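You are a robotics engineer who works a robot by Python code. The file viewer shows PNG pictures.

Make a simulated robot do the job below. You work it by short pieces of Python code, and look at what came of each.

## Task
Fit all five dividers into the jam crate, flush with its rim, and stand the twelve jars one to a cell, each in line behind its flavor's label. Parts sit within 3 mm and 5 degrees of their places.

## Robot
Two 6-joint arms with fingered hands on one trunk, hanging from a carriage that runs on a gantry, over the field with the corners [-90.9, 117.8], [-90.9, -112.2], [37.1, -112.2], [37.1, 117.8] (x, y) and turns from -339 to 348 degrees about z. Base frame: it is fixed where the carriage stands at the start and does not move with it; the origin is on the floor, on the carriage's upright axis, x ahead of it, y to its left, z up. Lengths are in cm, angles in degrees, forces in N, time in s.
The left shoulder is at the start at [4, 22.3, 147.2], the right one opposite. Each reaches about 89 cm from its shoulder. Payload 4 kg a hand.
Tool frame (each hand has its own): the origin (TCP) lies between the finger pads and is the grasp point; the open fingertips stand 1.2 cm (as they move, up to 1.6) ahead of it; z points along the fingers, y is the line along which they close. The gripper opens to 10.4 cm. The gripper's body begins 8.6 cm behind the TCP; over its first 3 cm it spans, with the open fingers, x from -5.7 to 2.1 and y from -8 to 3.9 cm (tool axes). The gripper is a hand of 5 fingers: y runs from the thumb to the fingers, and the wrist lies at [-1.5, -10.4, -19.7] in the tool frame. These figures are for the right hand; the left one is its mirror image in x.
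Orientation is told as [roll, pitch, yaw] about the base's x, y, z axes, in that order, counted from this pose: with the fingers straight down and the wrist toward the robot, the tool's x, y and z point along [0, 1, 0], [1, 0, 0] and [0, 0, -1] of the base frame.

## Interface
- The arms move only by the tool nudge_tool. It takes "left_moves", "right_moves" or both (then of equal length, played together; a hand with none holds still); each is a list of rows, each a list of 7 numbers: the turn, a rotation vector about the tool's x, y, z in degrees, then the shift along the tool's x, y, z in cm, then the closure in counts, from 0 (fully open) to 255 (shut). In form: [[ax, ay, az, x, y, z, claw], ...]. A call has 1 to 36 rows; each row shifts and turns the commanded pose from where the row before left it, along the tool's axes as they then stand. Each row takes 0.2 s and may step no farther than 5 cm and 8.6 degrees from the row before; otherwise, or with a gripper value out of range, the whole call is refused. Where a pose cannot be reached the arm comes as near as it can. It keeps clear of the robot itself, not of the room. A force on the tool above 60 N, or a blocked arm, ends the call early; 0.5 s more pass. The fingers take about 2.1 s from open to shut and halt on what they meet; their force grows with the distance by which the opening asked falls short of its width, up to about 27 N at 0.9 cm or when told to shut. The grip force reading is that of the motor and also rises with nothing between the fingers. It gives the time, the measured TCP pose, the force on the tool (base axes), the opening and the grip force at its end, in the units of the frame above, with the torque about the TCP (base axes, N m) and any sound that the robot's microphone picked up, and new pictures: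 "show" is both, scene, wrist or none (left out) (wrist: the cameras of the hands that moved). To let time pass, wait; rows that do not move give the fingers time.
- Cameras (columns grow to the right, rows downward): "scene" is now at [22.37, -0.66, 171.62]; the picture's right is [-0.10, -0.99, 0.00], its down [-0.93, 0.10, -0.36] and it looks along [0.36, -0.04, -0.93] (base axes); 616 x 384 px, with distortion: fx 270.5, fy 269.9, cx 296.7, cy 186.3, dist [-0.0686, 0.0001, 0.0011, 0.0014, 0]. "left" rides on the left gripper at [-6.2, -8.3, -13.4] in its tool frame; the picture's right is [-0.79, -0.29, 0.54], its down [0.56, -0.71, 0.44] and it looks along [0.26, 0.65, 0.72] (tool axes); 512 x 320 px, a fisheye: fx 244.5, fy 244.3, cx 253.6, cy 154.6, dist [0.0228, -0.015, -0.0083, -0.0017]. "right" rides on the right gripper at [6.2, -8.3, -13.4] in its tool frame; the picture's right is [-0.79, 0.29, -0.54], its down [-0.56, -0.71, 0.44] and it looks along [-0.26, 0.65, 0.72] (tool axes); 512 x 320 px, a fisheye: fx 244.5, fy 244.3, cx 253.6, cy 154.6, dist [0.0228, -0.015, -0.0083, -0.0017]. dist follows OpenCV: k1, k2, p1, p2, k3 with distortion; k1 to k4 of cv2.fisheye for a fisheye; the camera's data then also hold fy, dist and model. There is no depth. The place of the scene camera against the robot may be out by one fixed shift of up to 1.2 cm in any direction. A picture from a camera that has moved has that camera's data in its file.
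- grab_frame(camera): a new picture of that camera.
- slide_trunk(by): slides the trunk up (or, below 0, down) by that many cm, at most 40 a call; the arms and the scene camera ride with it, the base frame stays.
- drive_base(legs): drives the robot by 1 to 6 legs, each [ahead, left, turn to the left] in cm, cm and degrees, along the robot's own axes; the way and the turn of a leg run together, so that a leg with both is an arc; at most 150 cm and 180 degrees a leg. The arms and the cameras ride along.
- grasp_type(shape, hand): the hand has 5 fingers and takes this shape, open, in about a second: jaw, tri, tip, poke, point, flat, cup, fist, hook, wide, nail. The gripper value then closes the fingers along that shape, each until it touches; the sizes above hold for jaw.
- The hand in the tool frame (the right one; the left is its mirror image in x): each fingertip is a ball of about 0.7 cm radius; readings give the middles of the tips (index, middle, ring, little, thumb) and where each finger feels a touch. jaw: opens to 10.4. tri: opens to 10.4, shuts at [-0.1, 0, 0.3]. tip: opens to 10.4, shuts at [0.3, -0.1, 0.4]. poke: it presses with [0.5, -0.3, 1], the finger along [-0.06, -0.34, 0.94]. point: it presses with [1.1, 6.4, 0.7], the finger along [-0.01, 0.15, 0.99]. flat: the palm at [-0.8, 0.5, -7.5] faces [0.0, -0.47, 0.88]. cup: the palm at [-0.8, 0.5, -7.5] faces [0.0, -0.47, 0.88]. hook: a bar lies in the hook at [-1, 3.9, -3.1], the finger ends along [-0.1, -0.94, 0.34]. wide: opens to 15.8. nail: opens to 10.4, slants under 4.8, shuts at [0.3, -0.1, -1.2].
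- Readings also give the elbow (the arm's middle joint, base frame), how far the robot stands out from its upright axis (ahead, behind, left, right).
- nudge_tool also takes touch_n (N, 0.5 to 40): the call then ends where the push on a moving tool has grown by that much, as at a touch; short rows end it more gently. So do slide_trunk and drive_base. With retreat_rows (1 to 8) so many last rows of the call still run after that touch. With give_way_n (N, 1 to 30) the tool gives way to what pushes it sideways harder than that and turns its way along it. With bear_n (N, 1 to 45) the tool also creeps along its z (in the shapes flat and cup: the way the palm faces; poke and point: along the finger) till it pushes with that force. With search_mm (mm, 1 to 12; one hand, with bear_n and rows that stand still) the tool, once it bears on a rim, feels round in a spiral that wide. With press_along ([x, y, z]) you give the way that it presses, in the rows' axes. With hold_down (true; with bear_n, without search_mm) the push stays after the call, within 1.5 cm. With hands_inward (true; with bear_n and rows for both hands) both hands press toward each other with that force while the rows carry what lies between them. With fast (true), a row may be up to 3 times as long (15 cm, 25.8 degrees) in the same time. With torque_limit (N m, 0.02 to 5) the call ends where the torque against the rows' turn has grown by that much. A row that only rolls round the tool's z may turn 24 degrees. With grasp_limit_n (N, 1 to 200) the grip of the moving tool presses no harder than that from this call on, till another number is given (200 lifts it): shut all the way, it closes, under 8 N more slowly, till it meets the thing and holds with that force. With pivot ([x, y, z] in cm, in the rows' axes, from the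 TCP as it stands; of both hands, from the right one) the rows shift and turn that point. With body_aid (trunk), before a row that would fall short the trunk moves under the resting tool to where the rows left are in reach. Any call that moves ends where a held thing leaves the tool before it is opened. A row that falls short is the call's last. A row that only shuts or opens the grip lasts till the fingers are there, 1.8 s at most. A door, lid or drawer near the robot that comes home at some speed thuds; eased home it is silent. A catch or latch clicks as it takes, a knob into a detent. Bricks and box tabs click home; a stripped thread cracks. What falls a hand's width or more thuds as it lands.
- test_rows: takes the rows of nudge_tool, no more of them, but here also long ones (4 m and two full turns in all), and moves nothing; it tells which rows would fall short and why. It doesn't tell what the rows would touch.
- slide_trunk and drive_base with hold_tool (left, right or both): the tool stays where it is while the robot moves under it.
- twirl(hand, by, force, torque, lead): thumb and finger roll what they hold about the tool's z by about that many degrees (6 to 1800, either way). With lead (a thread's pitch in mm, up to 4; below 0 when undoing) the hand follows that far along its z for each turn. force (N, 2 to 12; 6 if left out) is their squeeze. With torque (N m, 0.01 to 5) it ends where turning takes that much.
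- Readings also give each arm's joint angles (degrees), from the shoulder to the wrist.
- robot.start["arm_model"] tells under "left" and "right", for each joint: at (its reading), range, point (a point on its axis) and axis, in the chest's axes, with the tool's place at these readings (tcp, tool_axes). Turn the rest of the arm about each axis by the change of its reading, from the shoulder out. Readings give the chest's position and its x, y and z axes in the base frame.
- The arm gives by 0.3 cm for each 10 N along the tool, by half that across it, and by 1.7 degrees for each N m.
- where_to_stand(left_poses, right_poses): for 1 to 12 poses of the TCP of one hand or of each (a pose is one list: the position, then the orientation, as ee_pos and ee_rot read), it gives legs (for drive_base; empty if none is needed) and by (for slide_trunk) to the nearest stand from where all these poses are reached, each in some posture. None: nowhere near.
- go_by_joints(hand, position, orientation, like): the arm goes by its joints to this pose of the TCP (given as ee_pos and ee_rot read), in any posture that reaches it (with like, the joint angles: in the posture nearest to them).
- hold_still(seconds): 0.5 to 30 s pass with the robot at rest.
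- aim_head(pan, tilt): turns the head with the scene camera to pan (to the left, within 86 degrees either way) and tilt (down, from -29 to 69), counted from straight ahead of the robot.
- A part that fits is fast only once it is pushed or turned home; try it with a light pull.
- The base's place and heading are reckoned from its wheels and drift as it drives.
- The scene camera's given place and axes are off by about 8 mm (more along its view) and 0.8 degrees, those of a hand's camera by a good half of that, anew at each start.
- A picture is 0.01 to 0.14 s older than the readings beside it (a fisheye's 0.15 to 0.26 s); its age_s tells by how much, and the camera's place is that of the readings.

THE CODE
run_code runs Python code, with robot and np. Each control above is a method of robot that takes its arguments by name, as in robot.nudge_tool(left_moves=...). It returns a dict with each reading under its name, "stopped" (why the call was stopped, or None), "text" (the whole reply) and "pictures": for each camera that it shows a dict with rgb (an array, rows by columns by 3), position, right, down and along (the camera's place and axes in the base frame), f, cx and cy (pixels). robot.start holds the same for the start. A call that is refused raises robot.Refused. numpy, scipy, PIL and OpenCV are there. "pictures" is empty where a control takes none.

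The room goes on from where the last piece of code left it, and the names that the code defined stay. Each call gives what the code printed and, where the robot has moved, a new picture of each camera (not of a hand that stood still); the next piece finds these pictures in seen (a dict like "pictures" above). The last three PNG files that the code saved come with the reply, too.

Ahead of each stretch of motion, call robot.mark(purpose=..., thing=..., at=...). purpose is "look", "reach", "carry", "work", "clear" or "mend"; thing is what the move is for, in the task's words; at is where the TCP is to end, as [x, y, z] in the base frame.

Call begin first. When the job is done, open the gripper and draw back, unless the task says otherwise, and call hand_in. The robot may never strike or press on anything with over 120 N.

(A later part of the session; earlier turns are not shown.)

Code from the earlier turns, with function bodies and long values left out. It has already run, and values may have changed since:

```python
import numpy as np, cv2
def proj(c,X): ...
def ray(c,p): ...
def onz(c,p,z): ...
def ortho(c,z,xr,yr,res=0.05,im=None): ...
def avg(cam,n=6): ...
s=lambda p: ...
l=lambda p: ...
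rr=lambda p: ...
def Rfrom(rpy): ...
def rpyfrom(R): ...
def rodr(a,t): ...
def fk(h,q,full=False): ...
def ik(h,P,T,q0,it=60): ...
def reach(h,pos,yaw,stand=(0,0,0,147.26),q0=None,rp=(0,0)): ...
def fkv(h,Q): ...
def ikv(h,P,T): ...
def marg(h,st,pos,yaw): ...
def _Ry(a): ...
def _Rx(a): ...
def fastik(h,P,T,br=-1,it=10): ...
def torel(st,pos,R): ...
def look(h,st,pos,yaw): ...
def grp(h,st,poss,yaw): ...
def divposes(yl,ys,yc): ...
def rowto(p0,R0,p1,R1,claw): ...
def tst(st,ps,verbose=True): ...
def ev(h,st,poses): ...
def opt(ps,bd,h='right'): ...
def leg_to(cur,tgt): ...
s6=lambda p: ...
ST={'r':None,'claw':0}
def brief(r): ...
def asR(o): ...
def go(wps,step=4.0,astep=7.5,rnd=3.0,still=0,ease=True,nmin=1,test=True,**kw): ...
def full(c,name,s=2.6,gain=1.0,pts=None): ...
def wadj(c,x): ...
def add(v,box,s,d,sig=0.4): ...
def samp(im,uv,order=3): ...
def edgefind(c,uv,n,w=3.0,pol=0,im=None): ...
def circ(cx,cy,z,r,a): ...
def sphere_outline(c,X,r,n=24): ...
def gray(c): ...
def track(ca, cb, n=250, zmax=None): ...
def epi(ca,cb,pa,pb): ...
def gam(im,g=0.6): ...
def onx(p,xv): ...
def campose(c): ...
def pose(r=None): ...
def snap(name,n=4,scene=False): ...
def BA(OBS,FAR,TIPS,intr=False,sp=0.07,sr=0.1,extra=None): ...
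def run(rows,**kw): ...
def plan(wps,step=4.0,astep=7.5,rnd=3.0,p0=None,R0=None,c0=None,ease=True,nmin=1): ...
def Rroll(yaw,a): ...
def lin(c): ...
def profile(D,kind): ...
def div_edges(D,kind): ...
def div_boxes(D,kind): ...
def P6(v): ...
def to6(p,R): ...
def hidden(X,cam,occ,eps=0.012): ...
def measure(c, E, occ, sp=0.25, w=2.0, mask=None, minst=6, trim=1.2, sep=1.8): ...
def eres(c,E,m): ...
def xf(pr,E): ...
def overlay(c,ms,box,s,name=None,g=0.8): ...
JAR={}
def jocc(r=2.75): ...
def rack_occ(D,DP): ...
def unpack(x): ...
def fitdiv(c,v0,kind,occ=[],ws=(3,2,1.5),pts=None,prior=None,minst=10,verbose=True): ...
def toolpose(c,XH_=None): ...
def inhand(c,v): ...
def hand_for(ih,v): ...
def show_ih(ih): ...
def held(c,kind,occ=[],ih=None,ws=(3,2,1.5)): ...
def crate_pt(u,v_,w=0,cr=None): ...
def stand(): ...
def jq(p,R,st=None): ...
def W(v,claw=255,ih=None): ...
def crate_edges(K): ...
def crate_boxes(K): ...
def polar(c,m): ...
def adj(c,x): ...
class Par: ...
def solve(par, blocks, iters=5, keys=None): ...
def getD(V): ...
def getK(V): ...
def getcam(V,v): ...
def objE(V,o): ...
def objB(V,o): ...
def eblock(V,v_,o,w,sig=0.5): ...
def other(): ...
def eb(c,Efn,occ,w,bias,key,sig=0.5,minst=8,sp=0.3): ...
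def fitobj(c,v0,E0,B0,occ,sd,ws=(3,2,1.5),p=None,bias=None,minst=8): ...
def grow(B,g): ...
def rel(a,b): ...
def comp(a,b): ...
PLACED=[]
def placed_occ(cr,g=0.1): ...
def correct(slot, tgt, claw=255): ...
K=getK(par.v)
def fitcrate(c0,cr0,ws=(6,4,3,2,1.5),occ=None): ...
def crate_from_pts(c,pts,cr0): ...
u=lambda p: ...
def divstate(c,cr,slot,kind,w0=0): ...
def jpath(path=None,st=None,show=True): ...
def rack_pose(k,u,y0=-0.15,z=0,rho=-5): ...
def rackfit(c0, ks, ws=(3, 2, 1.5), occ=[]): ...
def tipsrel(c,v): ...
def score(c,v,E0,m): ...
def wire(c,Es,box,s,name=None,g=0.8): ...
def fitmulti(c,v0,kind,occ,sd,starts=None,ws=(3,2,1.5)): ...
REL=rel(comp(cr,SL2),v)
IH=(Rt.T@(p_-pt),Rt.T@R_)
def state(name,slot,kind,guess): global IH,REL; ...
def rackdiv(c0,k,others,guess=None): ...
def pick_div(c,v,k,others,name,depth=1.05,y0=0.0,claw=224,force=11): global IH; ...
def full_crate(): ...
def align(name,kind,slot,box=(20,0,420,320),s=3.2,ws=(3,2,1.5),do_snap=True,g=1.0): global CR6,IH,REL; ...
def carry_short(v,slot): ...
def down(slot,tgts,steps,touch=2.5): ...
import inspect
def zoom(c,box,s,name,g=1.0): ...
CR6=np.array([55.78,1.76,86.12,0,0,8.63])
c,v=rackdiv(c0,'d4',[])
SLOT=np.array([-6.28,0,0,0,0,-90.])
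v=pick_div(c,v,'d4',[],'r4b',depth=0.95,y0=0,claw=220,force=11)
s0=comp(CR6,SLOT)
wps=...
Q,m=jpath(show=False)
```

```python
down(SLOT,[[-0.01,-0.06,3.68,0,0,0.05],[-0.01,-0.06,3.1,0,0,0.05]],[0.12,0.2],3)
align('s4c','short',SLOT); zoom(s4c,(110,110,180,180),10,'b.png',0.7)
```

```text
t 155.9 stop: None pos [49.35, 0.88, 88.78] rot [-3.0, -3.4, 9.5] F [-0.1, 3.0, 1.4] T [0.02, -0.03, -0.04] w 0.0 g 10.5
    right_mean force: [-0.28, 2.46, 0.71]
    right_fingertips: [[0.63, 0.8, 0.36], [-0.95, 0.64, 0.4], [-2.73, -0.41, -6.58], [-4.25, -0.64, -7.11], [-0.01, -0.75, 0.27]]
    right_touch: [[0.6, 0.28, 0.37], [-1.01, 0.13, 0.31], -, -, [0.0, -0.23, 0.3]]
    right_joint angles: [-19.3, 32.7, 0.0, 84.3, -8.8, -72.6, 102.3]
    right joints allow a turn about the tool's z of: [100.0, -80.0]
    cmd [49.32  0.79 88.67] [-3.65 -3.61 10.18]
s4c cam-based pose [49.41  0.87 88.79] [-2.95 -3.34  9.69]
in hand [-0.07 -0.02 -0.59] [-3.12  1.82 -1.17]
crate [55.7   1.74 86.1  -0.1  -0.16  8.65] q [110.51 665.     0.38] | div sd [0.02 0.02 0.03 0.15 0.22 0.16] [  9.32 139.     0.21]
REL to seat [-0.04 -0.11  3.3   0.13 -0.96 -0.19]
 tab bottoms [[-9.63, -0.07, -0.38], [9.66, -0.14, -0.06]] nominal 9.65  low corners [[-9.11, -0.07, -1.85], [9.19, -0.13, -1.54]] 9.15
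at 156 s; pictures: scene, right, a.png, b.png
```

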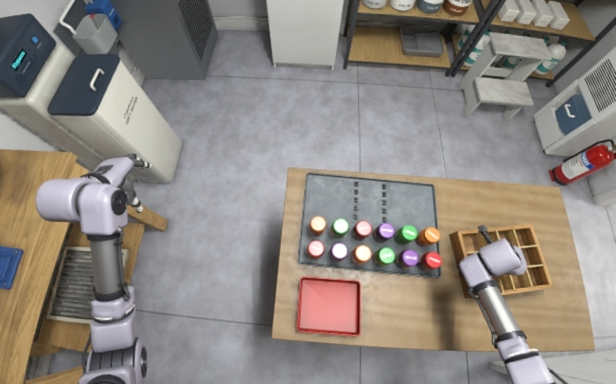

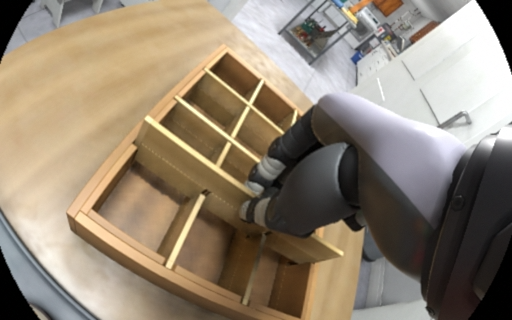

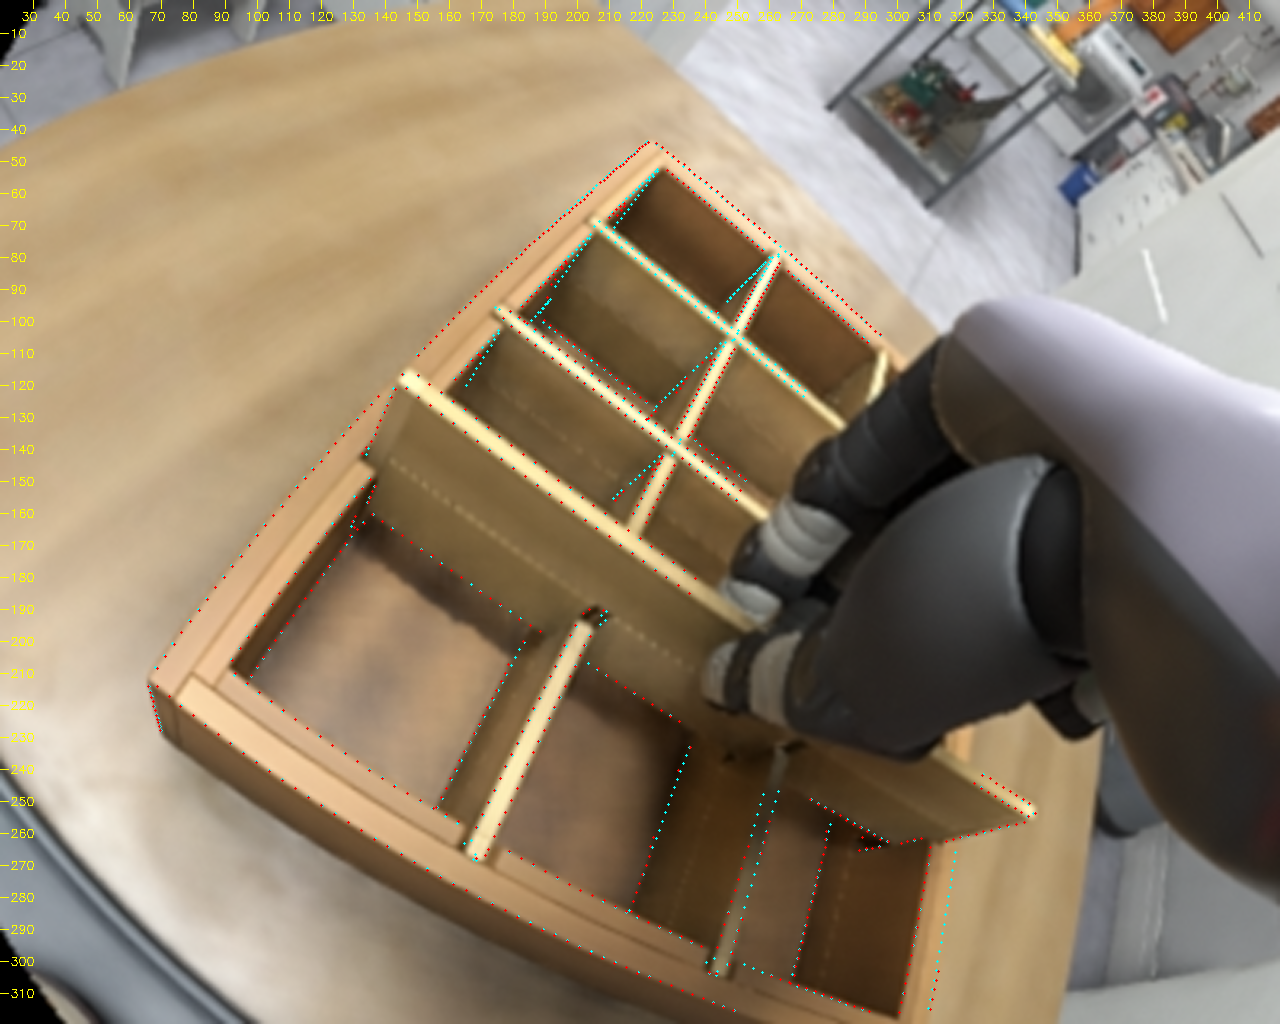

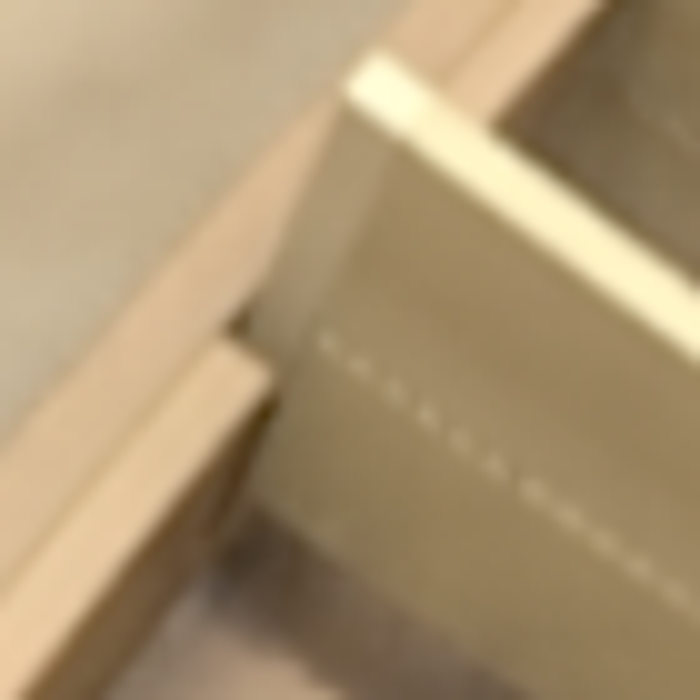

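```python
down(SLOT,[[-0.12,-0.05,3.33,0,-0.7,0.3],[-0.1,-0.04,3.1,0,-0.1,0.3]],[0.08,0.1],5)
align('s4d','short',SLOT); zoom(s4d,(280,215,360,295),10,'b.png',0.7)
```

```text
t 157.5 stop: None pos [49.31, 0.91, 88.42] rot [-2.6, -3.4, 10.0] F [-0.2, 0.3, -0.1] T [-0.03, -0.02, 0.02] w 0.0 g 10.7
    right_mean force: [0.27, -0.14, -0.28]
    right_fingertips: [[0.63, 0.8, 0.36], [-0.95, 0.64, 0.4], [-2.73, -0.41, -6.58], [-4.25, -0.64, -7.11], [-0.01, -0.75, 0.27]]
    right_touch: [[0.55, 0.23, 0.36], [-1.03, 0.2, 0.22], -, -, [0.04, -0.14, 0.29]]
    right_joint angles: [-19.4, 32.5, 0.0, 83.8, -9.3, -71.3, 102.5]
    right joints allow a turn about the tool's z of: [100.0, -80.0]
    cmd [49.38  0.87 88.47] [-2.79 -3.51 10.61]
s4d cam-based pose [49.42  0.88 88.47] [-2.52 -3.47 10.14]
in hand [-0.11 -0.04 -0.6 ] [-3.29  2.7  -1.46]
crate [55.69  1.73 86.09 -0.15 -0.22  8.61] q [113.09 653.     0.39] | div sd [0.03 0.02 0.04 0.17 0.25 0.18] [ 12.06 138.     0.24]
REL to seat [-0.   -0.1   3.01  0.03  0.41  0.08]
 tab bottoms [[-9.67, -0.12, -0.44], [9.62, -0.09, -0.58]] nominal 9.65  low corners [[-9.19, -0.11, -1.92], [9.11, -0.09, -2.05]] 9.15
at 158 s; pictures: scene, a.png, b.png
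```

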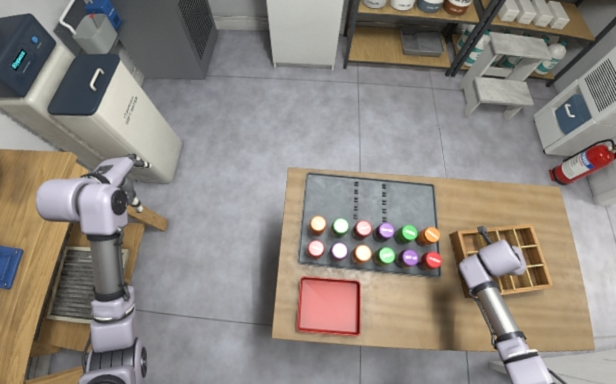

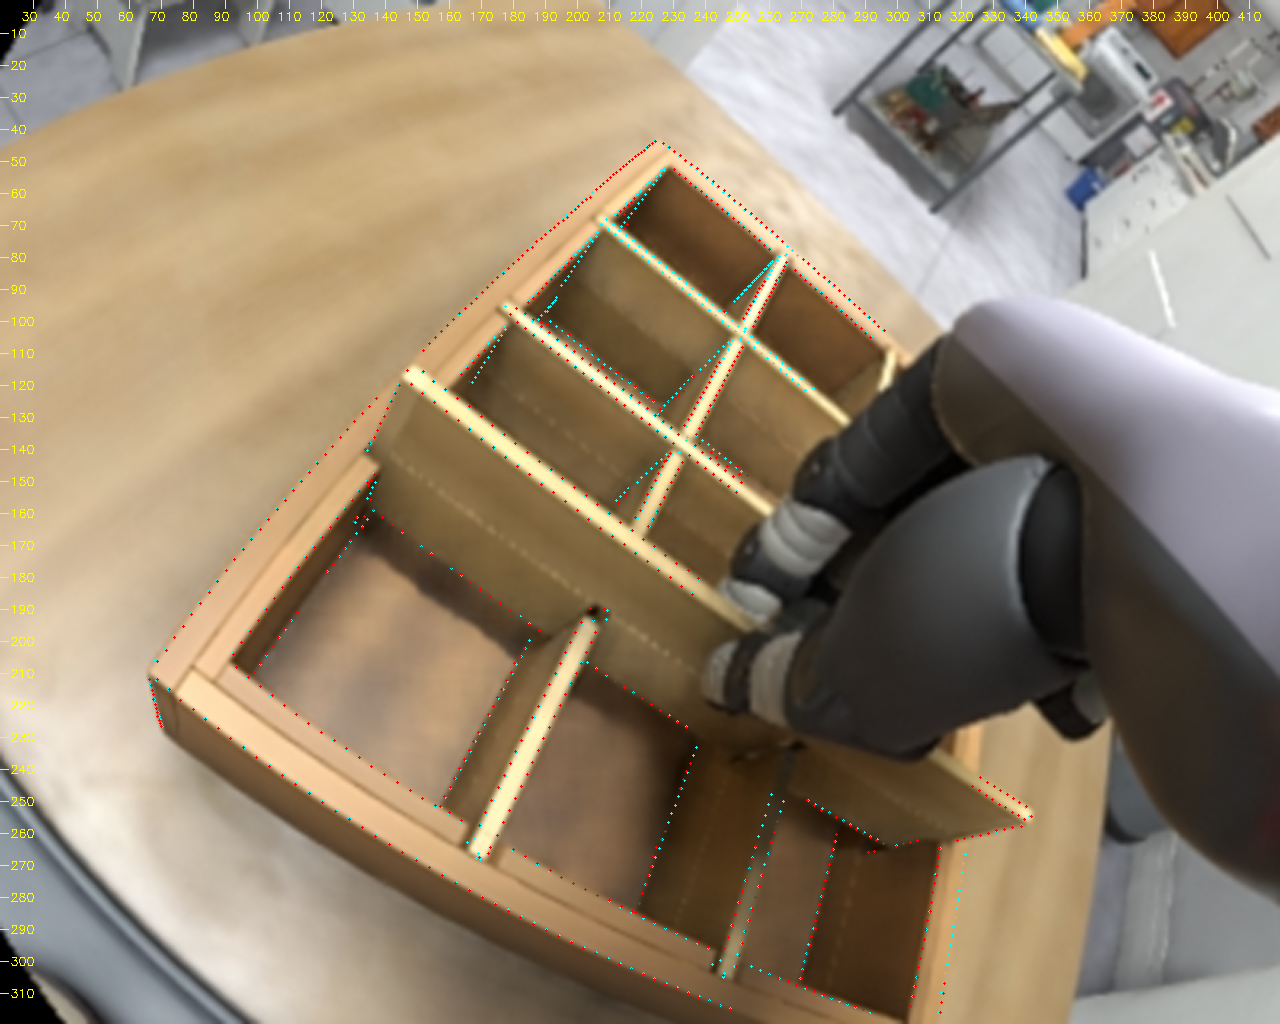

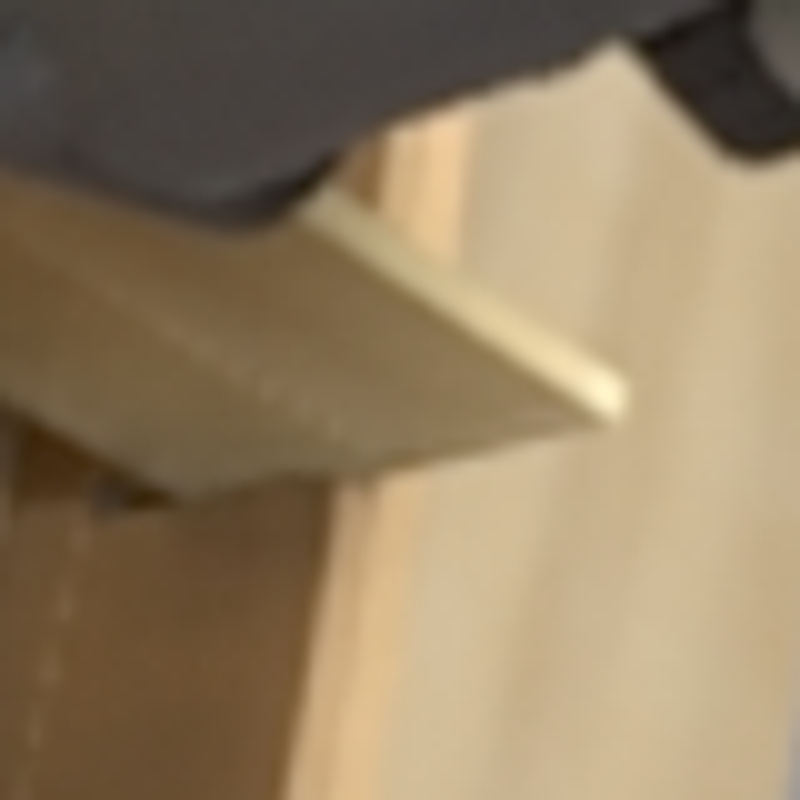

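```python
down(SLOT,[[-0.03,-0.1,2.65,0,0.2,0.05],[-0.04,-0.1,1.75,0,0.1,0.05]],[0.18,0.22],4)
align('s4e','short',SLOT)
```

```text
t 159.7 stop: None pos [49.33, 0.96, 87.24] rot [-2.6, -3.4, 10.0] F [0.3, -0.8, 0.5] T [0.0, 0.02, -0.04] w 0.0 g 11.3
    right_mean force: [0.32, -0.44, -0.43]
    right_fingertips: [[0.63, 0.8, 0.36], [-0.95, 0.64, 0.4], [-2.73, -0.41, -6.58], [-4.25, -0.64, -7.11], [-0.01, -0.75, 0.27]]
    right_touch: [[0.73, 0.19, 0.42], [-0.97, 0.19, 0.46], -, -, [0.01, -0.17, 0.33]]
    right_joint angles: [-18.0, 31.2, 0.0, 80.7, -10.7, -69.3, 102.3]
    right joints allow a turn about the tool's z of: [110.0, -70.0]
    cmd [49.39  0.9  87.21] [-3.1  -3.48 10.6 ]
s4e cam-based pose [49.38  1.01 87.27] [-2.53 -3.47 10.1 ]
in hand [-0.19 -0.12 -0.72] [-2.97  3.39 -0.84]
crate [55.63  1.78 86.08 -0.2  -0.16  8.55] q [104.28 625.     0.41] | div sd [0.03 0.02 0.04 0.17 0.24 0.17] [ 11.39 127.     0.24]
REL to seat [ 0.01 -0.18  1.93  0.38  1.11  0.76]
 tab bottoms [[-9.7, -0.28, -1.4], [9.58, -0.02, -1.77]] nominal 9.65  low corners [[-9.24, -0.27, -2.88], [9.06, -0.02, -3.24]] 9.15
at 160 s; pictures: scene, right, a.png
```

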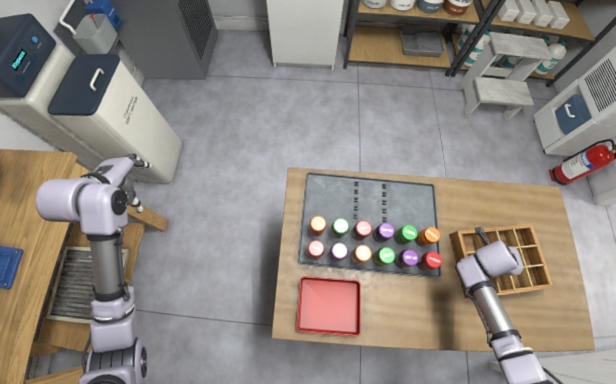

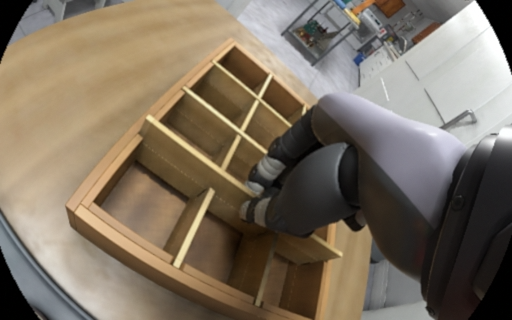

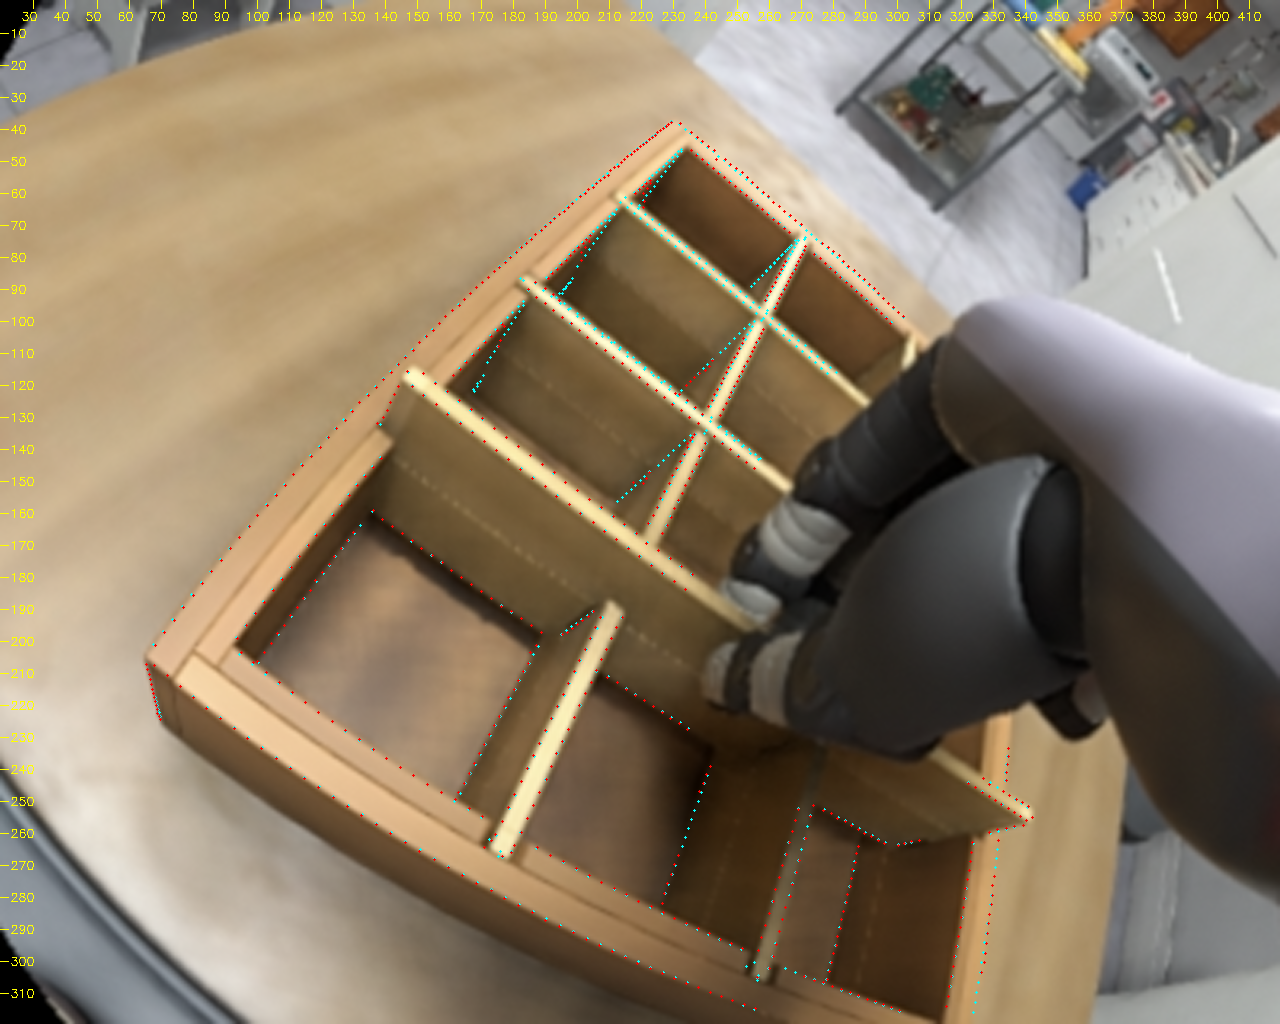

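```python
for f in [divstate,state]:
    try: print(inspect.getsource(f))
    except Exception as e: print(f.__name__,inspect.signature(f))
print(divstate(ST['c'],ST['crv'],SLOT,'short'))
```

```text
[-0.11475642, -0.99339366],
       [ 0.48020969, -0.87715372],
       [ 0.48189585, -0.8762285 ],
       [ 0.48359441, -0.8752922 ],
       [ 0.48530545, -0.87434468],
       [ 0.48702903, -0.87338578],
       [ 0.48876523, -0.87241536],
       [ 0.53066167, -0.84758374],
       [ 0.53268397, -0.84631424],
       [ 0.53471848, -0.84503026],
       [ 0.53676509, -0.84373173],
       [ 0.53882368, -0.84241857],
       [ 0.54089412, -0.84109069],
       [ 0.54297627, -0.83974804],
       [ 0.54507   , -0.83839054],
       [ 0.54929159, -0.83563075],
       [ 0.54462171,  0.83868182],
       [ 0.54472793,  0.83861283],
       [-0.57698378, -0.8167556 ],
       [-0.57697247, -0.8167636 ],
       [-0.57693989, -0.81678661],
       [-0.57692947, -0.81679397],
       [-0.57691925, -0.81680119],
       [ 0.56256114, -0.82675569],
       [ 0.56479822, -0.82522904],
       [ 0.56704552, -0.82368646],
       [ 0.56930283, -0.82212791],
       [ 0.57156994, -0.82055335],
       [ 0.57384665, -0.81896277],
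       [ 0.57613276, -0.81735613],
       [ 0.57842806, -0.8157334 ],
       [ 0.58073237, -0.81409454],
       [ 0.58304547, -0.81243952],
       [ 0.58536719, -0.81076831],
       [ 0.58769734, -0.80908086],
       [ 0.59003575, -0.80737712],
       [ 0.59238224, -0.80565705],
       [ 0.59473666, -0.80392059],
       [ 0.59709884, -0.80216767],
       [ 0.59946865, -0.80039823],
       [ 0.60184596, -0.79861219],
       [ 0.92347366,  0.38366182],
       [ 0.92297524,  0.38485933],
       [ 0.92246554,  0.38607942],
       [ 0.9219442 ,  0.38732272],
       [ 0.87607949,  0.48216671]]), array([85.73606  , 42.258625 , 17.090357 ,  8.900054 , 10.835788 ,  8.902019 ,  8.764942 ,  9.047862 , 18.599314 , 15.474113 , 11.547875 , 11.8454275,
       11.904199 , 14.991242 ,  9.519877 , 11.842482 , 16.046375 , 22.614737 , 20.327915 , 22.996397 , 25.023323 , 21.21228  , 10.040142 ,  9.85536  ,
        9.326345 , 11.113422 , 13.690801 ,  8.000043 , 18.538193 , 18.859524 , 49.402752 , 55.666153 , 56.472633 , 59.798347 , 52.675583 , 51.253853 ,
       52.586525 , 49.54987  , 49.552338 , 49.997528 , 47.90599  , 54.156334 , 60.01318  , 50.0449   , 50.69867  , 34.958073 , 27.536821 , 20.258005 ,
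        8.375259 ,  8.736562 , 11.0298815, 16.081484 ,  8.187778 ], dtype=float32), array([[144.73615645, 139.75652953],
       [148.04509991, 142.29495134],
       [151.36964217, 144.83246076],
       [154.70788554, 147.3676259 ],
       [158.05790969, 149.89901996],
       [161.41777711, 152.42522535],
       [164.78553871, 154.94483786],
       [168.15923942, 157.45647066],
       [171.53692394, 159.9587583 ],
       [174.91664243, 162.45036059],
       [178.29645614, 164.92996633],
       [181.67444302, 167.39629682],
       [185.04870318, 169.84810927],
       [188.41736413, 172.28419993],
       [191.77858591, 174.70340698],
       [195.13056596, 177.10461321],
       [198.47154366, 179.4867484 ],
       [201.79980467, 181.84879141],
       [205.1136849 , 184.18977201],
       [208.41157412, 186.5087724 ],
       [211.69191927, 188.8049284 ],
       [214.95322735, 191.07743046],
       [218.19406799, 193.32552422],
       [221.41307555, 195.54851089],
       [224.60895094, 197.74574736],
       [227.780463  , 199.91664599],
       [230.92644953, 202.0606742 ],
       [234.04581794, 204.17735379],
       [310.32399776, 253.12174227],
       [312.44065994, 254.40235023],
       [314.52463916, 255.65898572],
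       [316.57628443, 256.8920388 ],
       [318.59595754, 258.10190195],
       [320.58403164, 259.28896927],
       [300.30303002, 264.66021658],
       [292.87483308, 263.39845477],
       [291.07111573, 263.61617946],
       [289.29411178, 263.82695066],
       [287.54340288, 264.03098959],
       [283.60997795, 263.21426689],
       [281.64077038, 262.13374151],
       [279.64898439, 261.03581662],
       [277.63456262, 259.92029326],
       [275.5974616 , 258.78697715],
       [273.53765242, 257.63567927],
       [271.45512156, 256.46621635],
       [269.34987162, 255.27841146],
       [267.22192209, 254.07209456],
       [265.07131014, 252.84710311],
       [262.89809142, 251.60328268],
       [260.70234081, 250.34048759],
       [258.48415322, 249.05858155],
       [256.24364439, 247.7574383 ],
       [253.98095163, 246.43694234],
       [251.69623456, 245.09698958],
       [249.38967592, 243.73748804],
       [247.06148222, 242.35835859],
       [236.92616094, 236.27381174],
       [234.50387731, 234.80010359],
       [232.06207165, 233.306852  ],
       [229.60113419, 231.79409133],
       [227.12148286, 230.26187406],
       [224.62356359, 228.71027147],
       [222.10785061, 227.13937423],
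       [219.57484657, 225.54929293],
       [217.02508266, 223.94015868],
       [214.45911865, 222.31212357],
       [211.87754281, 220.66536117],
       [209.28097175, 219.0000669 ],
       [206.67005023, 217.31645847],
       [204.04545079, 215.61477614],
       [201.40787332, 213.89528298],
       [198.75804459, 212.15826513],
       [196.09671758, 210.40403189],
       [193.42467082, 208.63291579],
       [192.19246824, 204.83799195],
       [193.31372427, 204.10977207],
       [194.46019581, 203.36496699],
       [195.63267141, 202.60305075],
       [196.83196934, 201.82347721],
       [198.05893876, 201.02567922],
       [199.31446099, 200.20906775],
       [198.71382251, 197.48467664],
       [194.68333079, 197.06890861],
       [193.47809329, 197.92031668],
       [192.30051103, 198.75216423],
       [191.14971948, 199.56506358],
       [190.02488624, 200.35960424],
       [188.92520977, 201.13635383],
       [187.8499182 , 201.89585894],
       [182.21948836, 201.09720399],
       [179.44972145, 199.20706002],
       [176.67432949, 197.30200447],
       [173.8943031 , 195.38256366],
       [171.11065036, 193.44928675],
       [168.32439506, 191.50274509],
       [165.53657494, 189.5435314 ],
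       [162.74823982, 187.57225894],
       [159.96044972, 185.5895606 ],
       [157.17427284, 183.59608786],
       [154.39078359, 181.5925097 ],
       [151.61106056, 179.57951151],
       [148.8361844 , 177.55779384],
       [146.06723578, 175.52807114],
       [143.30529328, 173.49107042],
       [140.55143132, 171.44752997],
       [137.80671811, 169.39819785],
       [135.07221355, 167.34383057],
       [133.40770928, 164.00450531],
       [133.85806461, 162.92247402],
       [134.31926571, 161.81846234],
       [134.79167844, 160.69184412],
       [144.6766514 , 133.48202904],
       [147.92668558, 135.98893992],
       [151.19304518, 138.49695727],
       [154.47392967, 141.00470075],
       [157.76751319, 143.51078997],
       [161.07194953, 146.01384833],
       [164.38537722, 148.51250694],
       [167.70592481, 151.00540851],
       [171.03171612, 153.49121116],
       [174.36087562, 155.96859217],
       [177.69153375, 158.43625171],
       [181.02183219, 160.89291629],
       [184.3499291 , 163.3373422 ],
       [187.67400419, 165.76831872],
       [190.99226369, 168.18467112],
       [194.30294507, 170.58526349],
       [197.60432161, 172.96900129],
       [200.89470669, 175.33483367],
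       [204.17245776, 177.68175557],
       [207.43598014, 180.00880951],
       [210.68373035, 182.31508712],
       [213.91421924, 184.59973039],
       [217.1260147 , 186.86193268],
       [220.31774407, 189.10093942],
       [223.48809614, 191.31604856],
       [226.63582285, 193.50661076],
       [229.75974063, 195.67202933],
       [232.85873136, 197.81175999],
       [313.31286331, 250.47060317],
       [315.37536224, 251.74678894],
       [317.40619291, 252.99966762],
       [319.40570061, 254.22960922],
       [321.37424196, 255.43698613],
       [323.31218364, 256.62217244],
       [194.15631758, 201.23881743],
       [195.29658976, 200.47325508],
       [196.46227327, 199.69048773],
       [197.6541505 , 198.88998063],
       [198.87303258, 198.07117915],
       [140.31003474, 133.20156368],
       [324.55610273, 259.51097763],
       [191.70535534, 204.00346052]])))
at 160 s; pictures: none, as the robot has not moved
```

```python
o=divstate(ST['c'],ST['crv'],SLOT,'short')
print(len(o)); print([np.round(x,2) for x in o[:-1]] )
```

```text
div rel [ 0.02  0.03 -0.34  4.04  0.22 -0.06]
2
[array([ 49.46,   0.83,  85.72,   4.2 ,   0.02, -81.51])]
at 160 s; pictures: none, as the robot has not moved
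```

```python
def inslot(slot,kind,w0,pit0=0.2):
    global REL,IH
    c=ST['c']; cr=ST['crv']; s0=comp(cr,slot)
    v0=comp(s0,np.array([-0.03,-0.08,w0,0,pit0,0]))
    v,sd,m,q=fitmulti(c,v0,kind,[('box',P6(cr),grow(crate_boxes(K),0.05))]+placed_occ(cr),[.01,.2,.3,0.3,3,0.04],ws=(2,1.5),starts=[(0,0,0,0)])
    REL=rel(s0,v); IH=inhand(c,v); show_ih(IH); print(REL.round(2),np.round(q,2),sd.round(2)); overlay(c,[m],(100,80,380,300),4,'a.png',g=0.8)
inslot(SLOT,'short',1.78)
```

```text
in hand [-0.11 -0.02 -0.59] [-3.43  2.33 -1.52]
[-0.07 -0.07  1.8  -0.05  0.09  0.02] [ 15.48 127.     0.19] [0.01 0.01 0.01 0.1  0.08 0.04]
at 160 s; pictures: a.png
```

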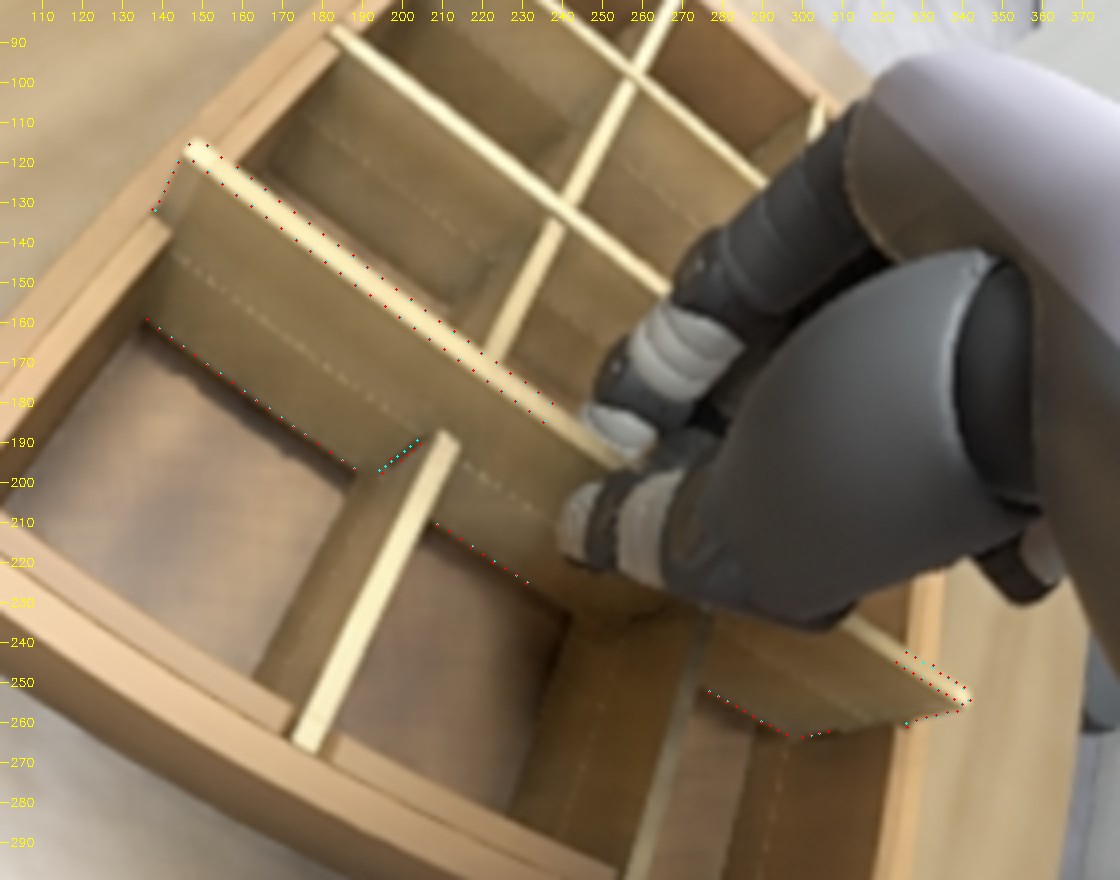

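```python
robot.mark(purpose='work',thing='short divider',at=[float(a) for a in crate_pt(*SLOT[:2],-0.6)])
down(SLOT,[[-0.05,-0.08,1.0,0,0.05,0.0],[-0.05,-0.08,0.3,0,0.05,0],[-0.05,-0.08,-0.3,0,0.05,0]],[0.2,0.35,0.16],4.5)
align('s4f','short',SLOT)
```

```text
t 162.4 stop: stopped in row 11 (right hand): the force on the tool changed by as much as was asked; the commanded pose now lies on the row's line, as far along as the tool got pos [49.27, 0.94, 85.44] rot [-2.5, -3.5, 10.1] F [1.7, -0.5, 1.5] T [0.0, -0.03, 0.0] w 0.0 g 11.6
    right_fingertips: [[0.63, 0.8, 0.36], [-0.95, 0.64, 0.4], [-2.73, -0.41, -6.58], [-4.25, -0.64, -7.11], [-0.01, -0.75, 0.27]]
    right_touch: [[0.63, 0.21, 0.47], [-0.96, 0.28, 0.3], -, -, [-0.07, -0.05, 0.33]]
    right_joint angles: [-16.2, 29.2, 0.0, 76.2, -12.9, -66.4, 102.4]
    right joints allow a turn about the tool's z of: [100.0, -70.0]
    stopped in row 11 (right hand): the force on the tool changed by as much as was asked; the commanded pose now lies on the row's line, as far along as the tool got
    cmd [49.39  0.88 85.44] [-3.15 -3.53 10.58]
s4f cam-based pose [49.36  0.97 85.59] [-2.52 -3.54 10.11]
in hand [-0.13  0.01 -0.61] [-3.39  2.65 -1.46]
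crate [55.68  1.75 86.12 -0.14 -0.15  8.58] q [133.06 689.     0.46] | div sd [0.05 0.03 0.06 0.25 0.35 0.27] [ 2.65 97.    0.14]
REL to seat [-0.06 -0.11  0.09  0.06  0.36  0.08]
 tab bottoms [[-9.73, -0.12, -3.36], [9.56, -0.09, -3.48]] nominal 9.65  low corners [[-9.24, -0.12, -4.84], [9.06, -0.09, -4.96]] 9.15
at 162 s; pictures: scene, right, a.png
```

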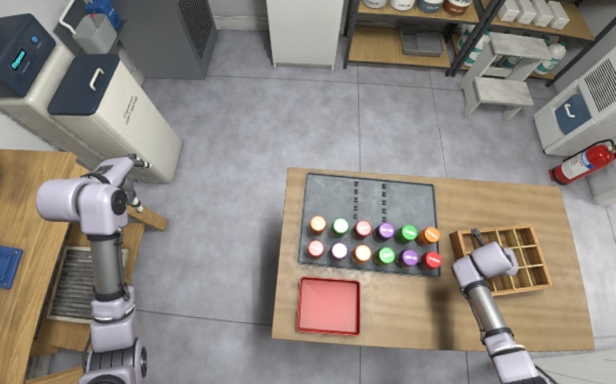

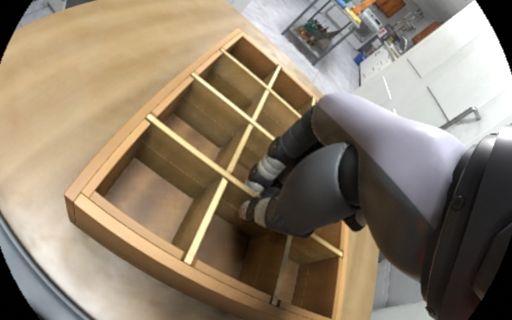

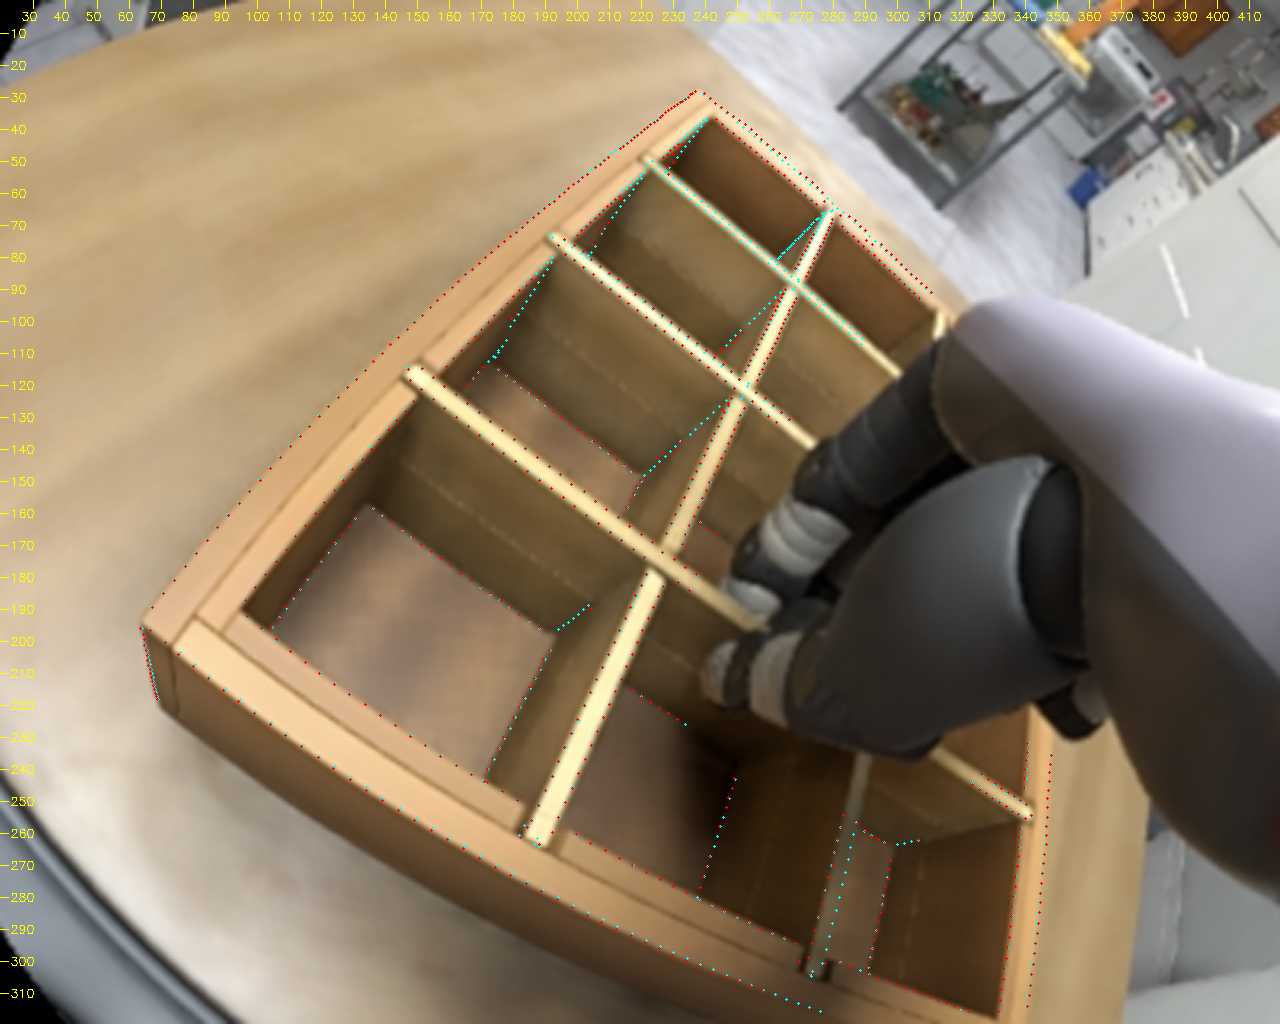

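```python
PLACED.append(('short',SLOT.copy()))
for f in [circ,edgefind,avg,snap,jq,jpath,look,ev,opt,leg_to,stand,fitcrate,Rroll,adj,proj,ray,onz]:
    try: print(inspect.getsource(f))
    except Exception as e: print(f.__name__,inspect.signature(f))
print(JAR)
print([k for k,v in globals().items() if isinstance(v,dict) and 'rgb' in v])
zoom(r4a,(0,140,330,320),4,'a.png',0.7)
Sj=avg('scene',6); zoom(Sj,(295,205,455,285),9,'b.png',1.0)
```

```text
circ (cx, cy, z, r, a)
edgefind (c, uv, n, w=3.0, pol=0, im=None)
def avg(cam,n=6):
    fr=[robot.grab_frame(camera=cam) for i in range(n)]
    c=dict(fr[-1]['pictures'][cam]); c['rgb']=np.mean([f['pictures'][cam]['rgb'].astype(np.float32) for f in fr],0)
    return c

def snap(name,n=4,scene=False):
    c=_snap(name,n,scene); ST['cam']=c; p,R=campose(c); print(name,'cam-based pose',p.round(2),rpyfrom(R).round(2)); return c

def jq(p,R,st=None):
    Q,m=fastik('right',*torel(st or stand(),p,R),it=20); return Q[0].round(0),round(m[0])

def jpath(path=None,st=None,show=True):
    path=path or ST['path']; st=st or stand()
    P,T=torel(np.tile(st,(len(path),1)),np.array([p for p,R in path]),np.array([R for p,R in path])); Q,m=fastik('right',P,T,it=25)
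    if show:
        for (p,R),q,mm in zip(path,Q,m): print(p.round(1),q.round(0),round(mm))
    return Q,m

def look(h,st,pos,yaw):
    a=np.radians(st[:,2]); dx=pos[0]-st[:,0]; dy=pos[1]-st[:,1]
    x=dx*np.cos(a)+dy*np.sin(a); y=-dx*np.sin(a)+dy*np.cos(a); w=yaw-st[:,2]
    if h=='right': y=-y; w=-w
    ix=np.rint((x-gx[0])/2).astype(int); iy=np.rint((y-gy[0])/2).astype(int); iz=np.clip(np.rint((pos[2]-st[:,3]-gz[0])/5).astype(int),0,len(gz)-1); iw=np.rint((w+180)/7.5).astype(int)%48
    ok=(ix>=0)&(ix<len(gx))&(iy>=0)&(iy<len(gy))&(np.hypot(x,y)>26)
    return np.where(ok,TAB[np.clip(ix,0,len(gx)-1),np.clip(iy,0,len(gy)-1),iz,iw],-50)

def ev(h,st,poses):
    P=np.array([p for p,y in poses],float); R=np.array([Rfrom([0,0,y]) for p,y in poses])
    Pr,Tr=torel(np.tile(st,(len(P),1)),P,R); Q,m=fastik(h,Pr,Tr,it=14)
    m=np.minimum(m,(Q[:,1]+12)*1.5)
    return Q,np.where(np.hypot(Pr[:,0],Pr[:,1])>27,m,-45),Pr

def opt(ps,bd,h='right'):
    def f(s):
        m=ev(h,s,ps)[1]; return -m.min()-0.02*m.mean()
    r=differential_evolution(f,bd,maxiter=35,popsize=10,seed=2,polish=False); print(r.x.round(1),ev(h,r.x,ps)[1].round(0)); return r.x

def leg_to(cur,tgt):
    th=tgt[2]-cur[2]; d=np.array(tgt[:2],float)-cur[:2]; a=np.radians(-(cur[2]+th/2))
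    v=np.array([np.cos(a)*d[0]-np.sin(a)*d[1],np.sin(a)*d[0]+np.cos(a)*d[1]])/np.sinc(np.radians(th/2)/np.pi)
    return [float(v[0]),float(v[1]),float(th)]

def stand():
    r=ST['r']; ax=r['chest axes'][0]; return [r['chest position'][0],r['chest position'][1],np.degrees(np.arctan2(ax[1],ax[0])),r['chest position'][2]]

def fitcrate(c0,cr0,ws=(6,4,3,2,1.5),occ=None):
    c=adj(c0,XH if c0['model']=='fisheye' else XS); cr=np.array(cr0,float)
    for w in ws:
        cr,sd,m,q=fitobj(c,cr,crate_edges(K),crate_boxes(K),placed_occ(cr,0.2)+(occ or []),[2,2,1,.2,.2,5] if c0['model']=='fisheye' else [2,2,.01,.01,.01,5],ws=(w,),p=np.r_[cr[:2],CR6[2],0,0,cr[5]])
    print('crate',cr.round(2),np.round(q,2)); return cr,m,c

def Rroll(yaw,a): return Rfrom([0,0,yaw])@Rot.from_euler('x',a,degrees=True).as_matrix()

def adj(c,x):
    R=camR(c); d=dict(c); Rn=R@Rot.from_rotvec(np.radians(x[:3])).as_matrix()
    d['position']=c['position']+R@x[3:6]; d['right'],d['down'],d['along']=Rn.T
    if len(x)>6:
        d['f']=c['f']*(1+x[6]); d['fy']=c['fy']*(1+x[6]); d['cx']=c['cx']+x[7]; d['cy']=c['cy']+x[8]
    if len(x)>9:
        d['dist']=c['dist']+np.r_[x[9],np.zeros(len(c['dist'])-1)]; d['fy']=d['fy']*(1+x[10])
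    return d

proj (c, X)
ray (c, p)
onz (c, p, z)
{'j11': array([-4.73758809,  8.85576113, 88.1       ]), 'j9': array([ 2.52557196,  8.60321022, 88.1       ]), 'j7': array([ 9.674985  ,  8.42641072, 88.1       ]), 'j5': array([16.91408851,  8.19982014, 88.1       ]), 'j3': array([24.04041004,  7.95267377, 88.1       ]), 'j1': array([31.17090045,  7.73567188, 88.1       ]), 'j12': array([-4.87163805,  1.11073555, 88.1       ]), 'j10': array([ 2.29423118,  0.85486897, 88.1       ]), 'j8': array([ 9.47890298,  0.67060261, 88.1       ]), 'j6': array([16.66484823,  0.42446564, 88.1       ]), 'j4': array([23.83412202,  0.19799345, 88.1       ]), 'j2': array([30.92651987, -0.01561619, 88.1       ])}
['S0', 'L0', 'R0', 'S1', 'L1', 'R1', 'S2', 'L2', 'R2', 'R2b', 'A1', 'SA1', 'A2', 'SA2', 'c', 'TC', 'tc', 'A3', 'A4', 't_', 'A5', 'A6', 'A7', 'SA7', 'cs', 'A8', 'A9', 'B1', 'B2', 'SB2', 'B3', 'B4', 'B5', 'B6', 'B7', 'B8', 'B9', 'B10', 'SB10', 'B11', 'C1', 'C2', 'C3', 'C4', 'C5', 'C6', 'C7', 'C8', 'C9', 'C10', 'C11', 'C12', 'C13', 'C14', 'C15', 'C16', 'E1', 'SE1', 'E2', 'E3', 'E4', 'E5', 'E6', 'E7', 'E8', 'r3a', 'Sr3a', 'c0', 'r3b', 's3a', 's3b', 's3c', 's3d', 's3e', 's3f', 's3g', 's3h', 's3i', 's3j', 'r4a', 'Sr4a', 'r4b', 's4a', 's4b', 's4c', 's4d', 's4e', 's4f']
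at 162 s; pictures: a.png, b.png
```

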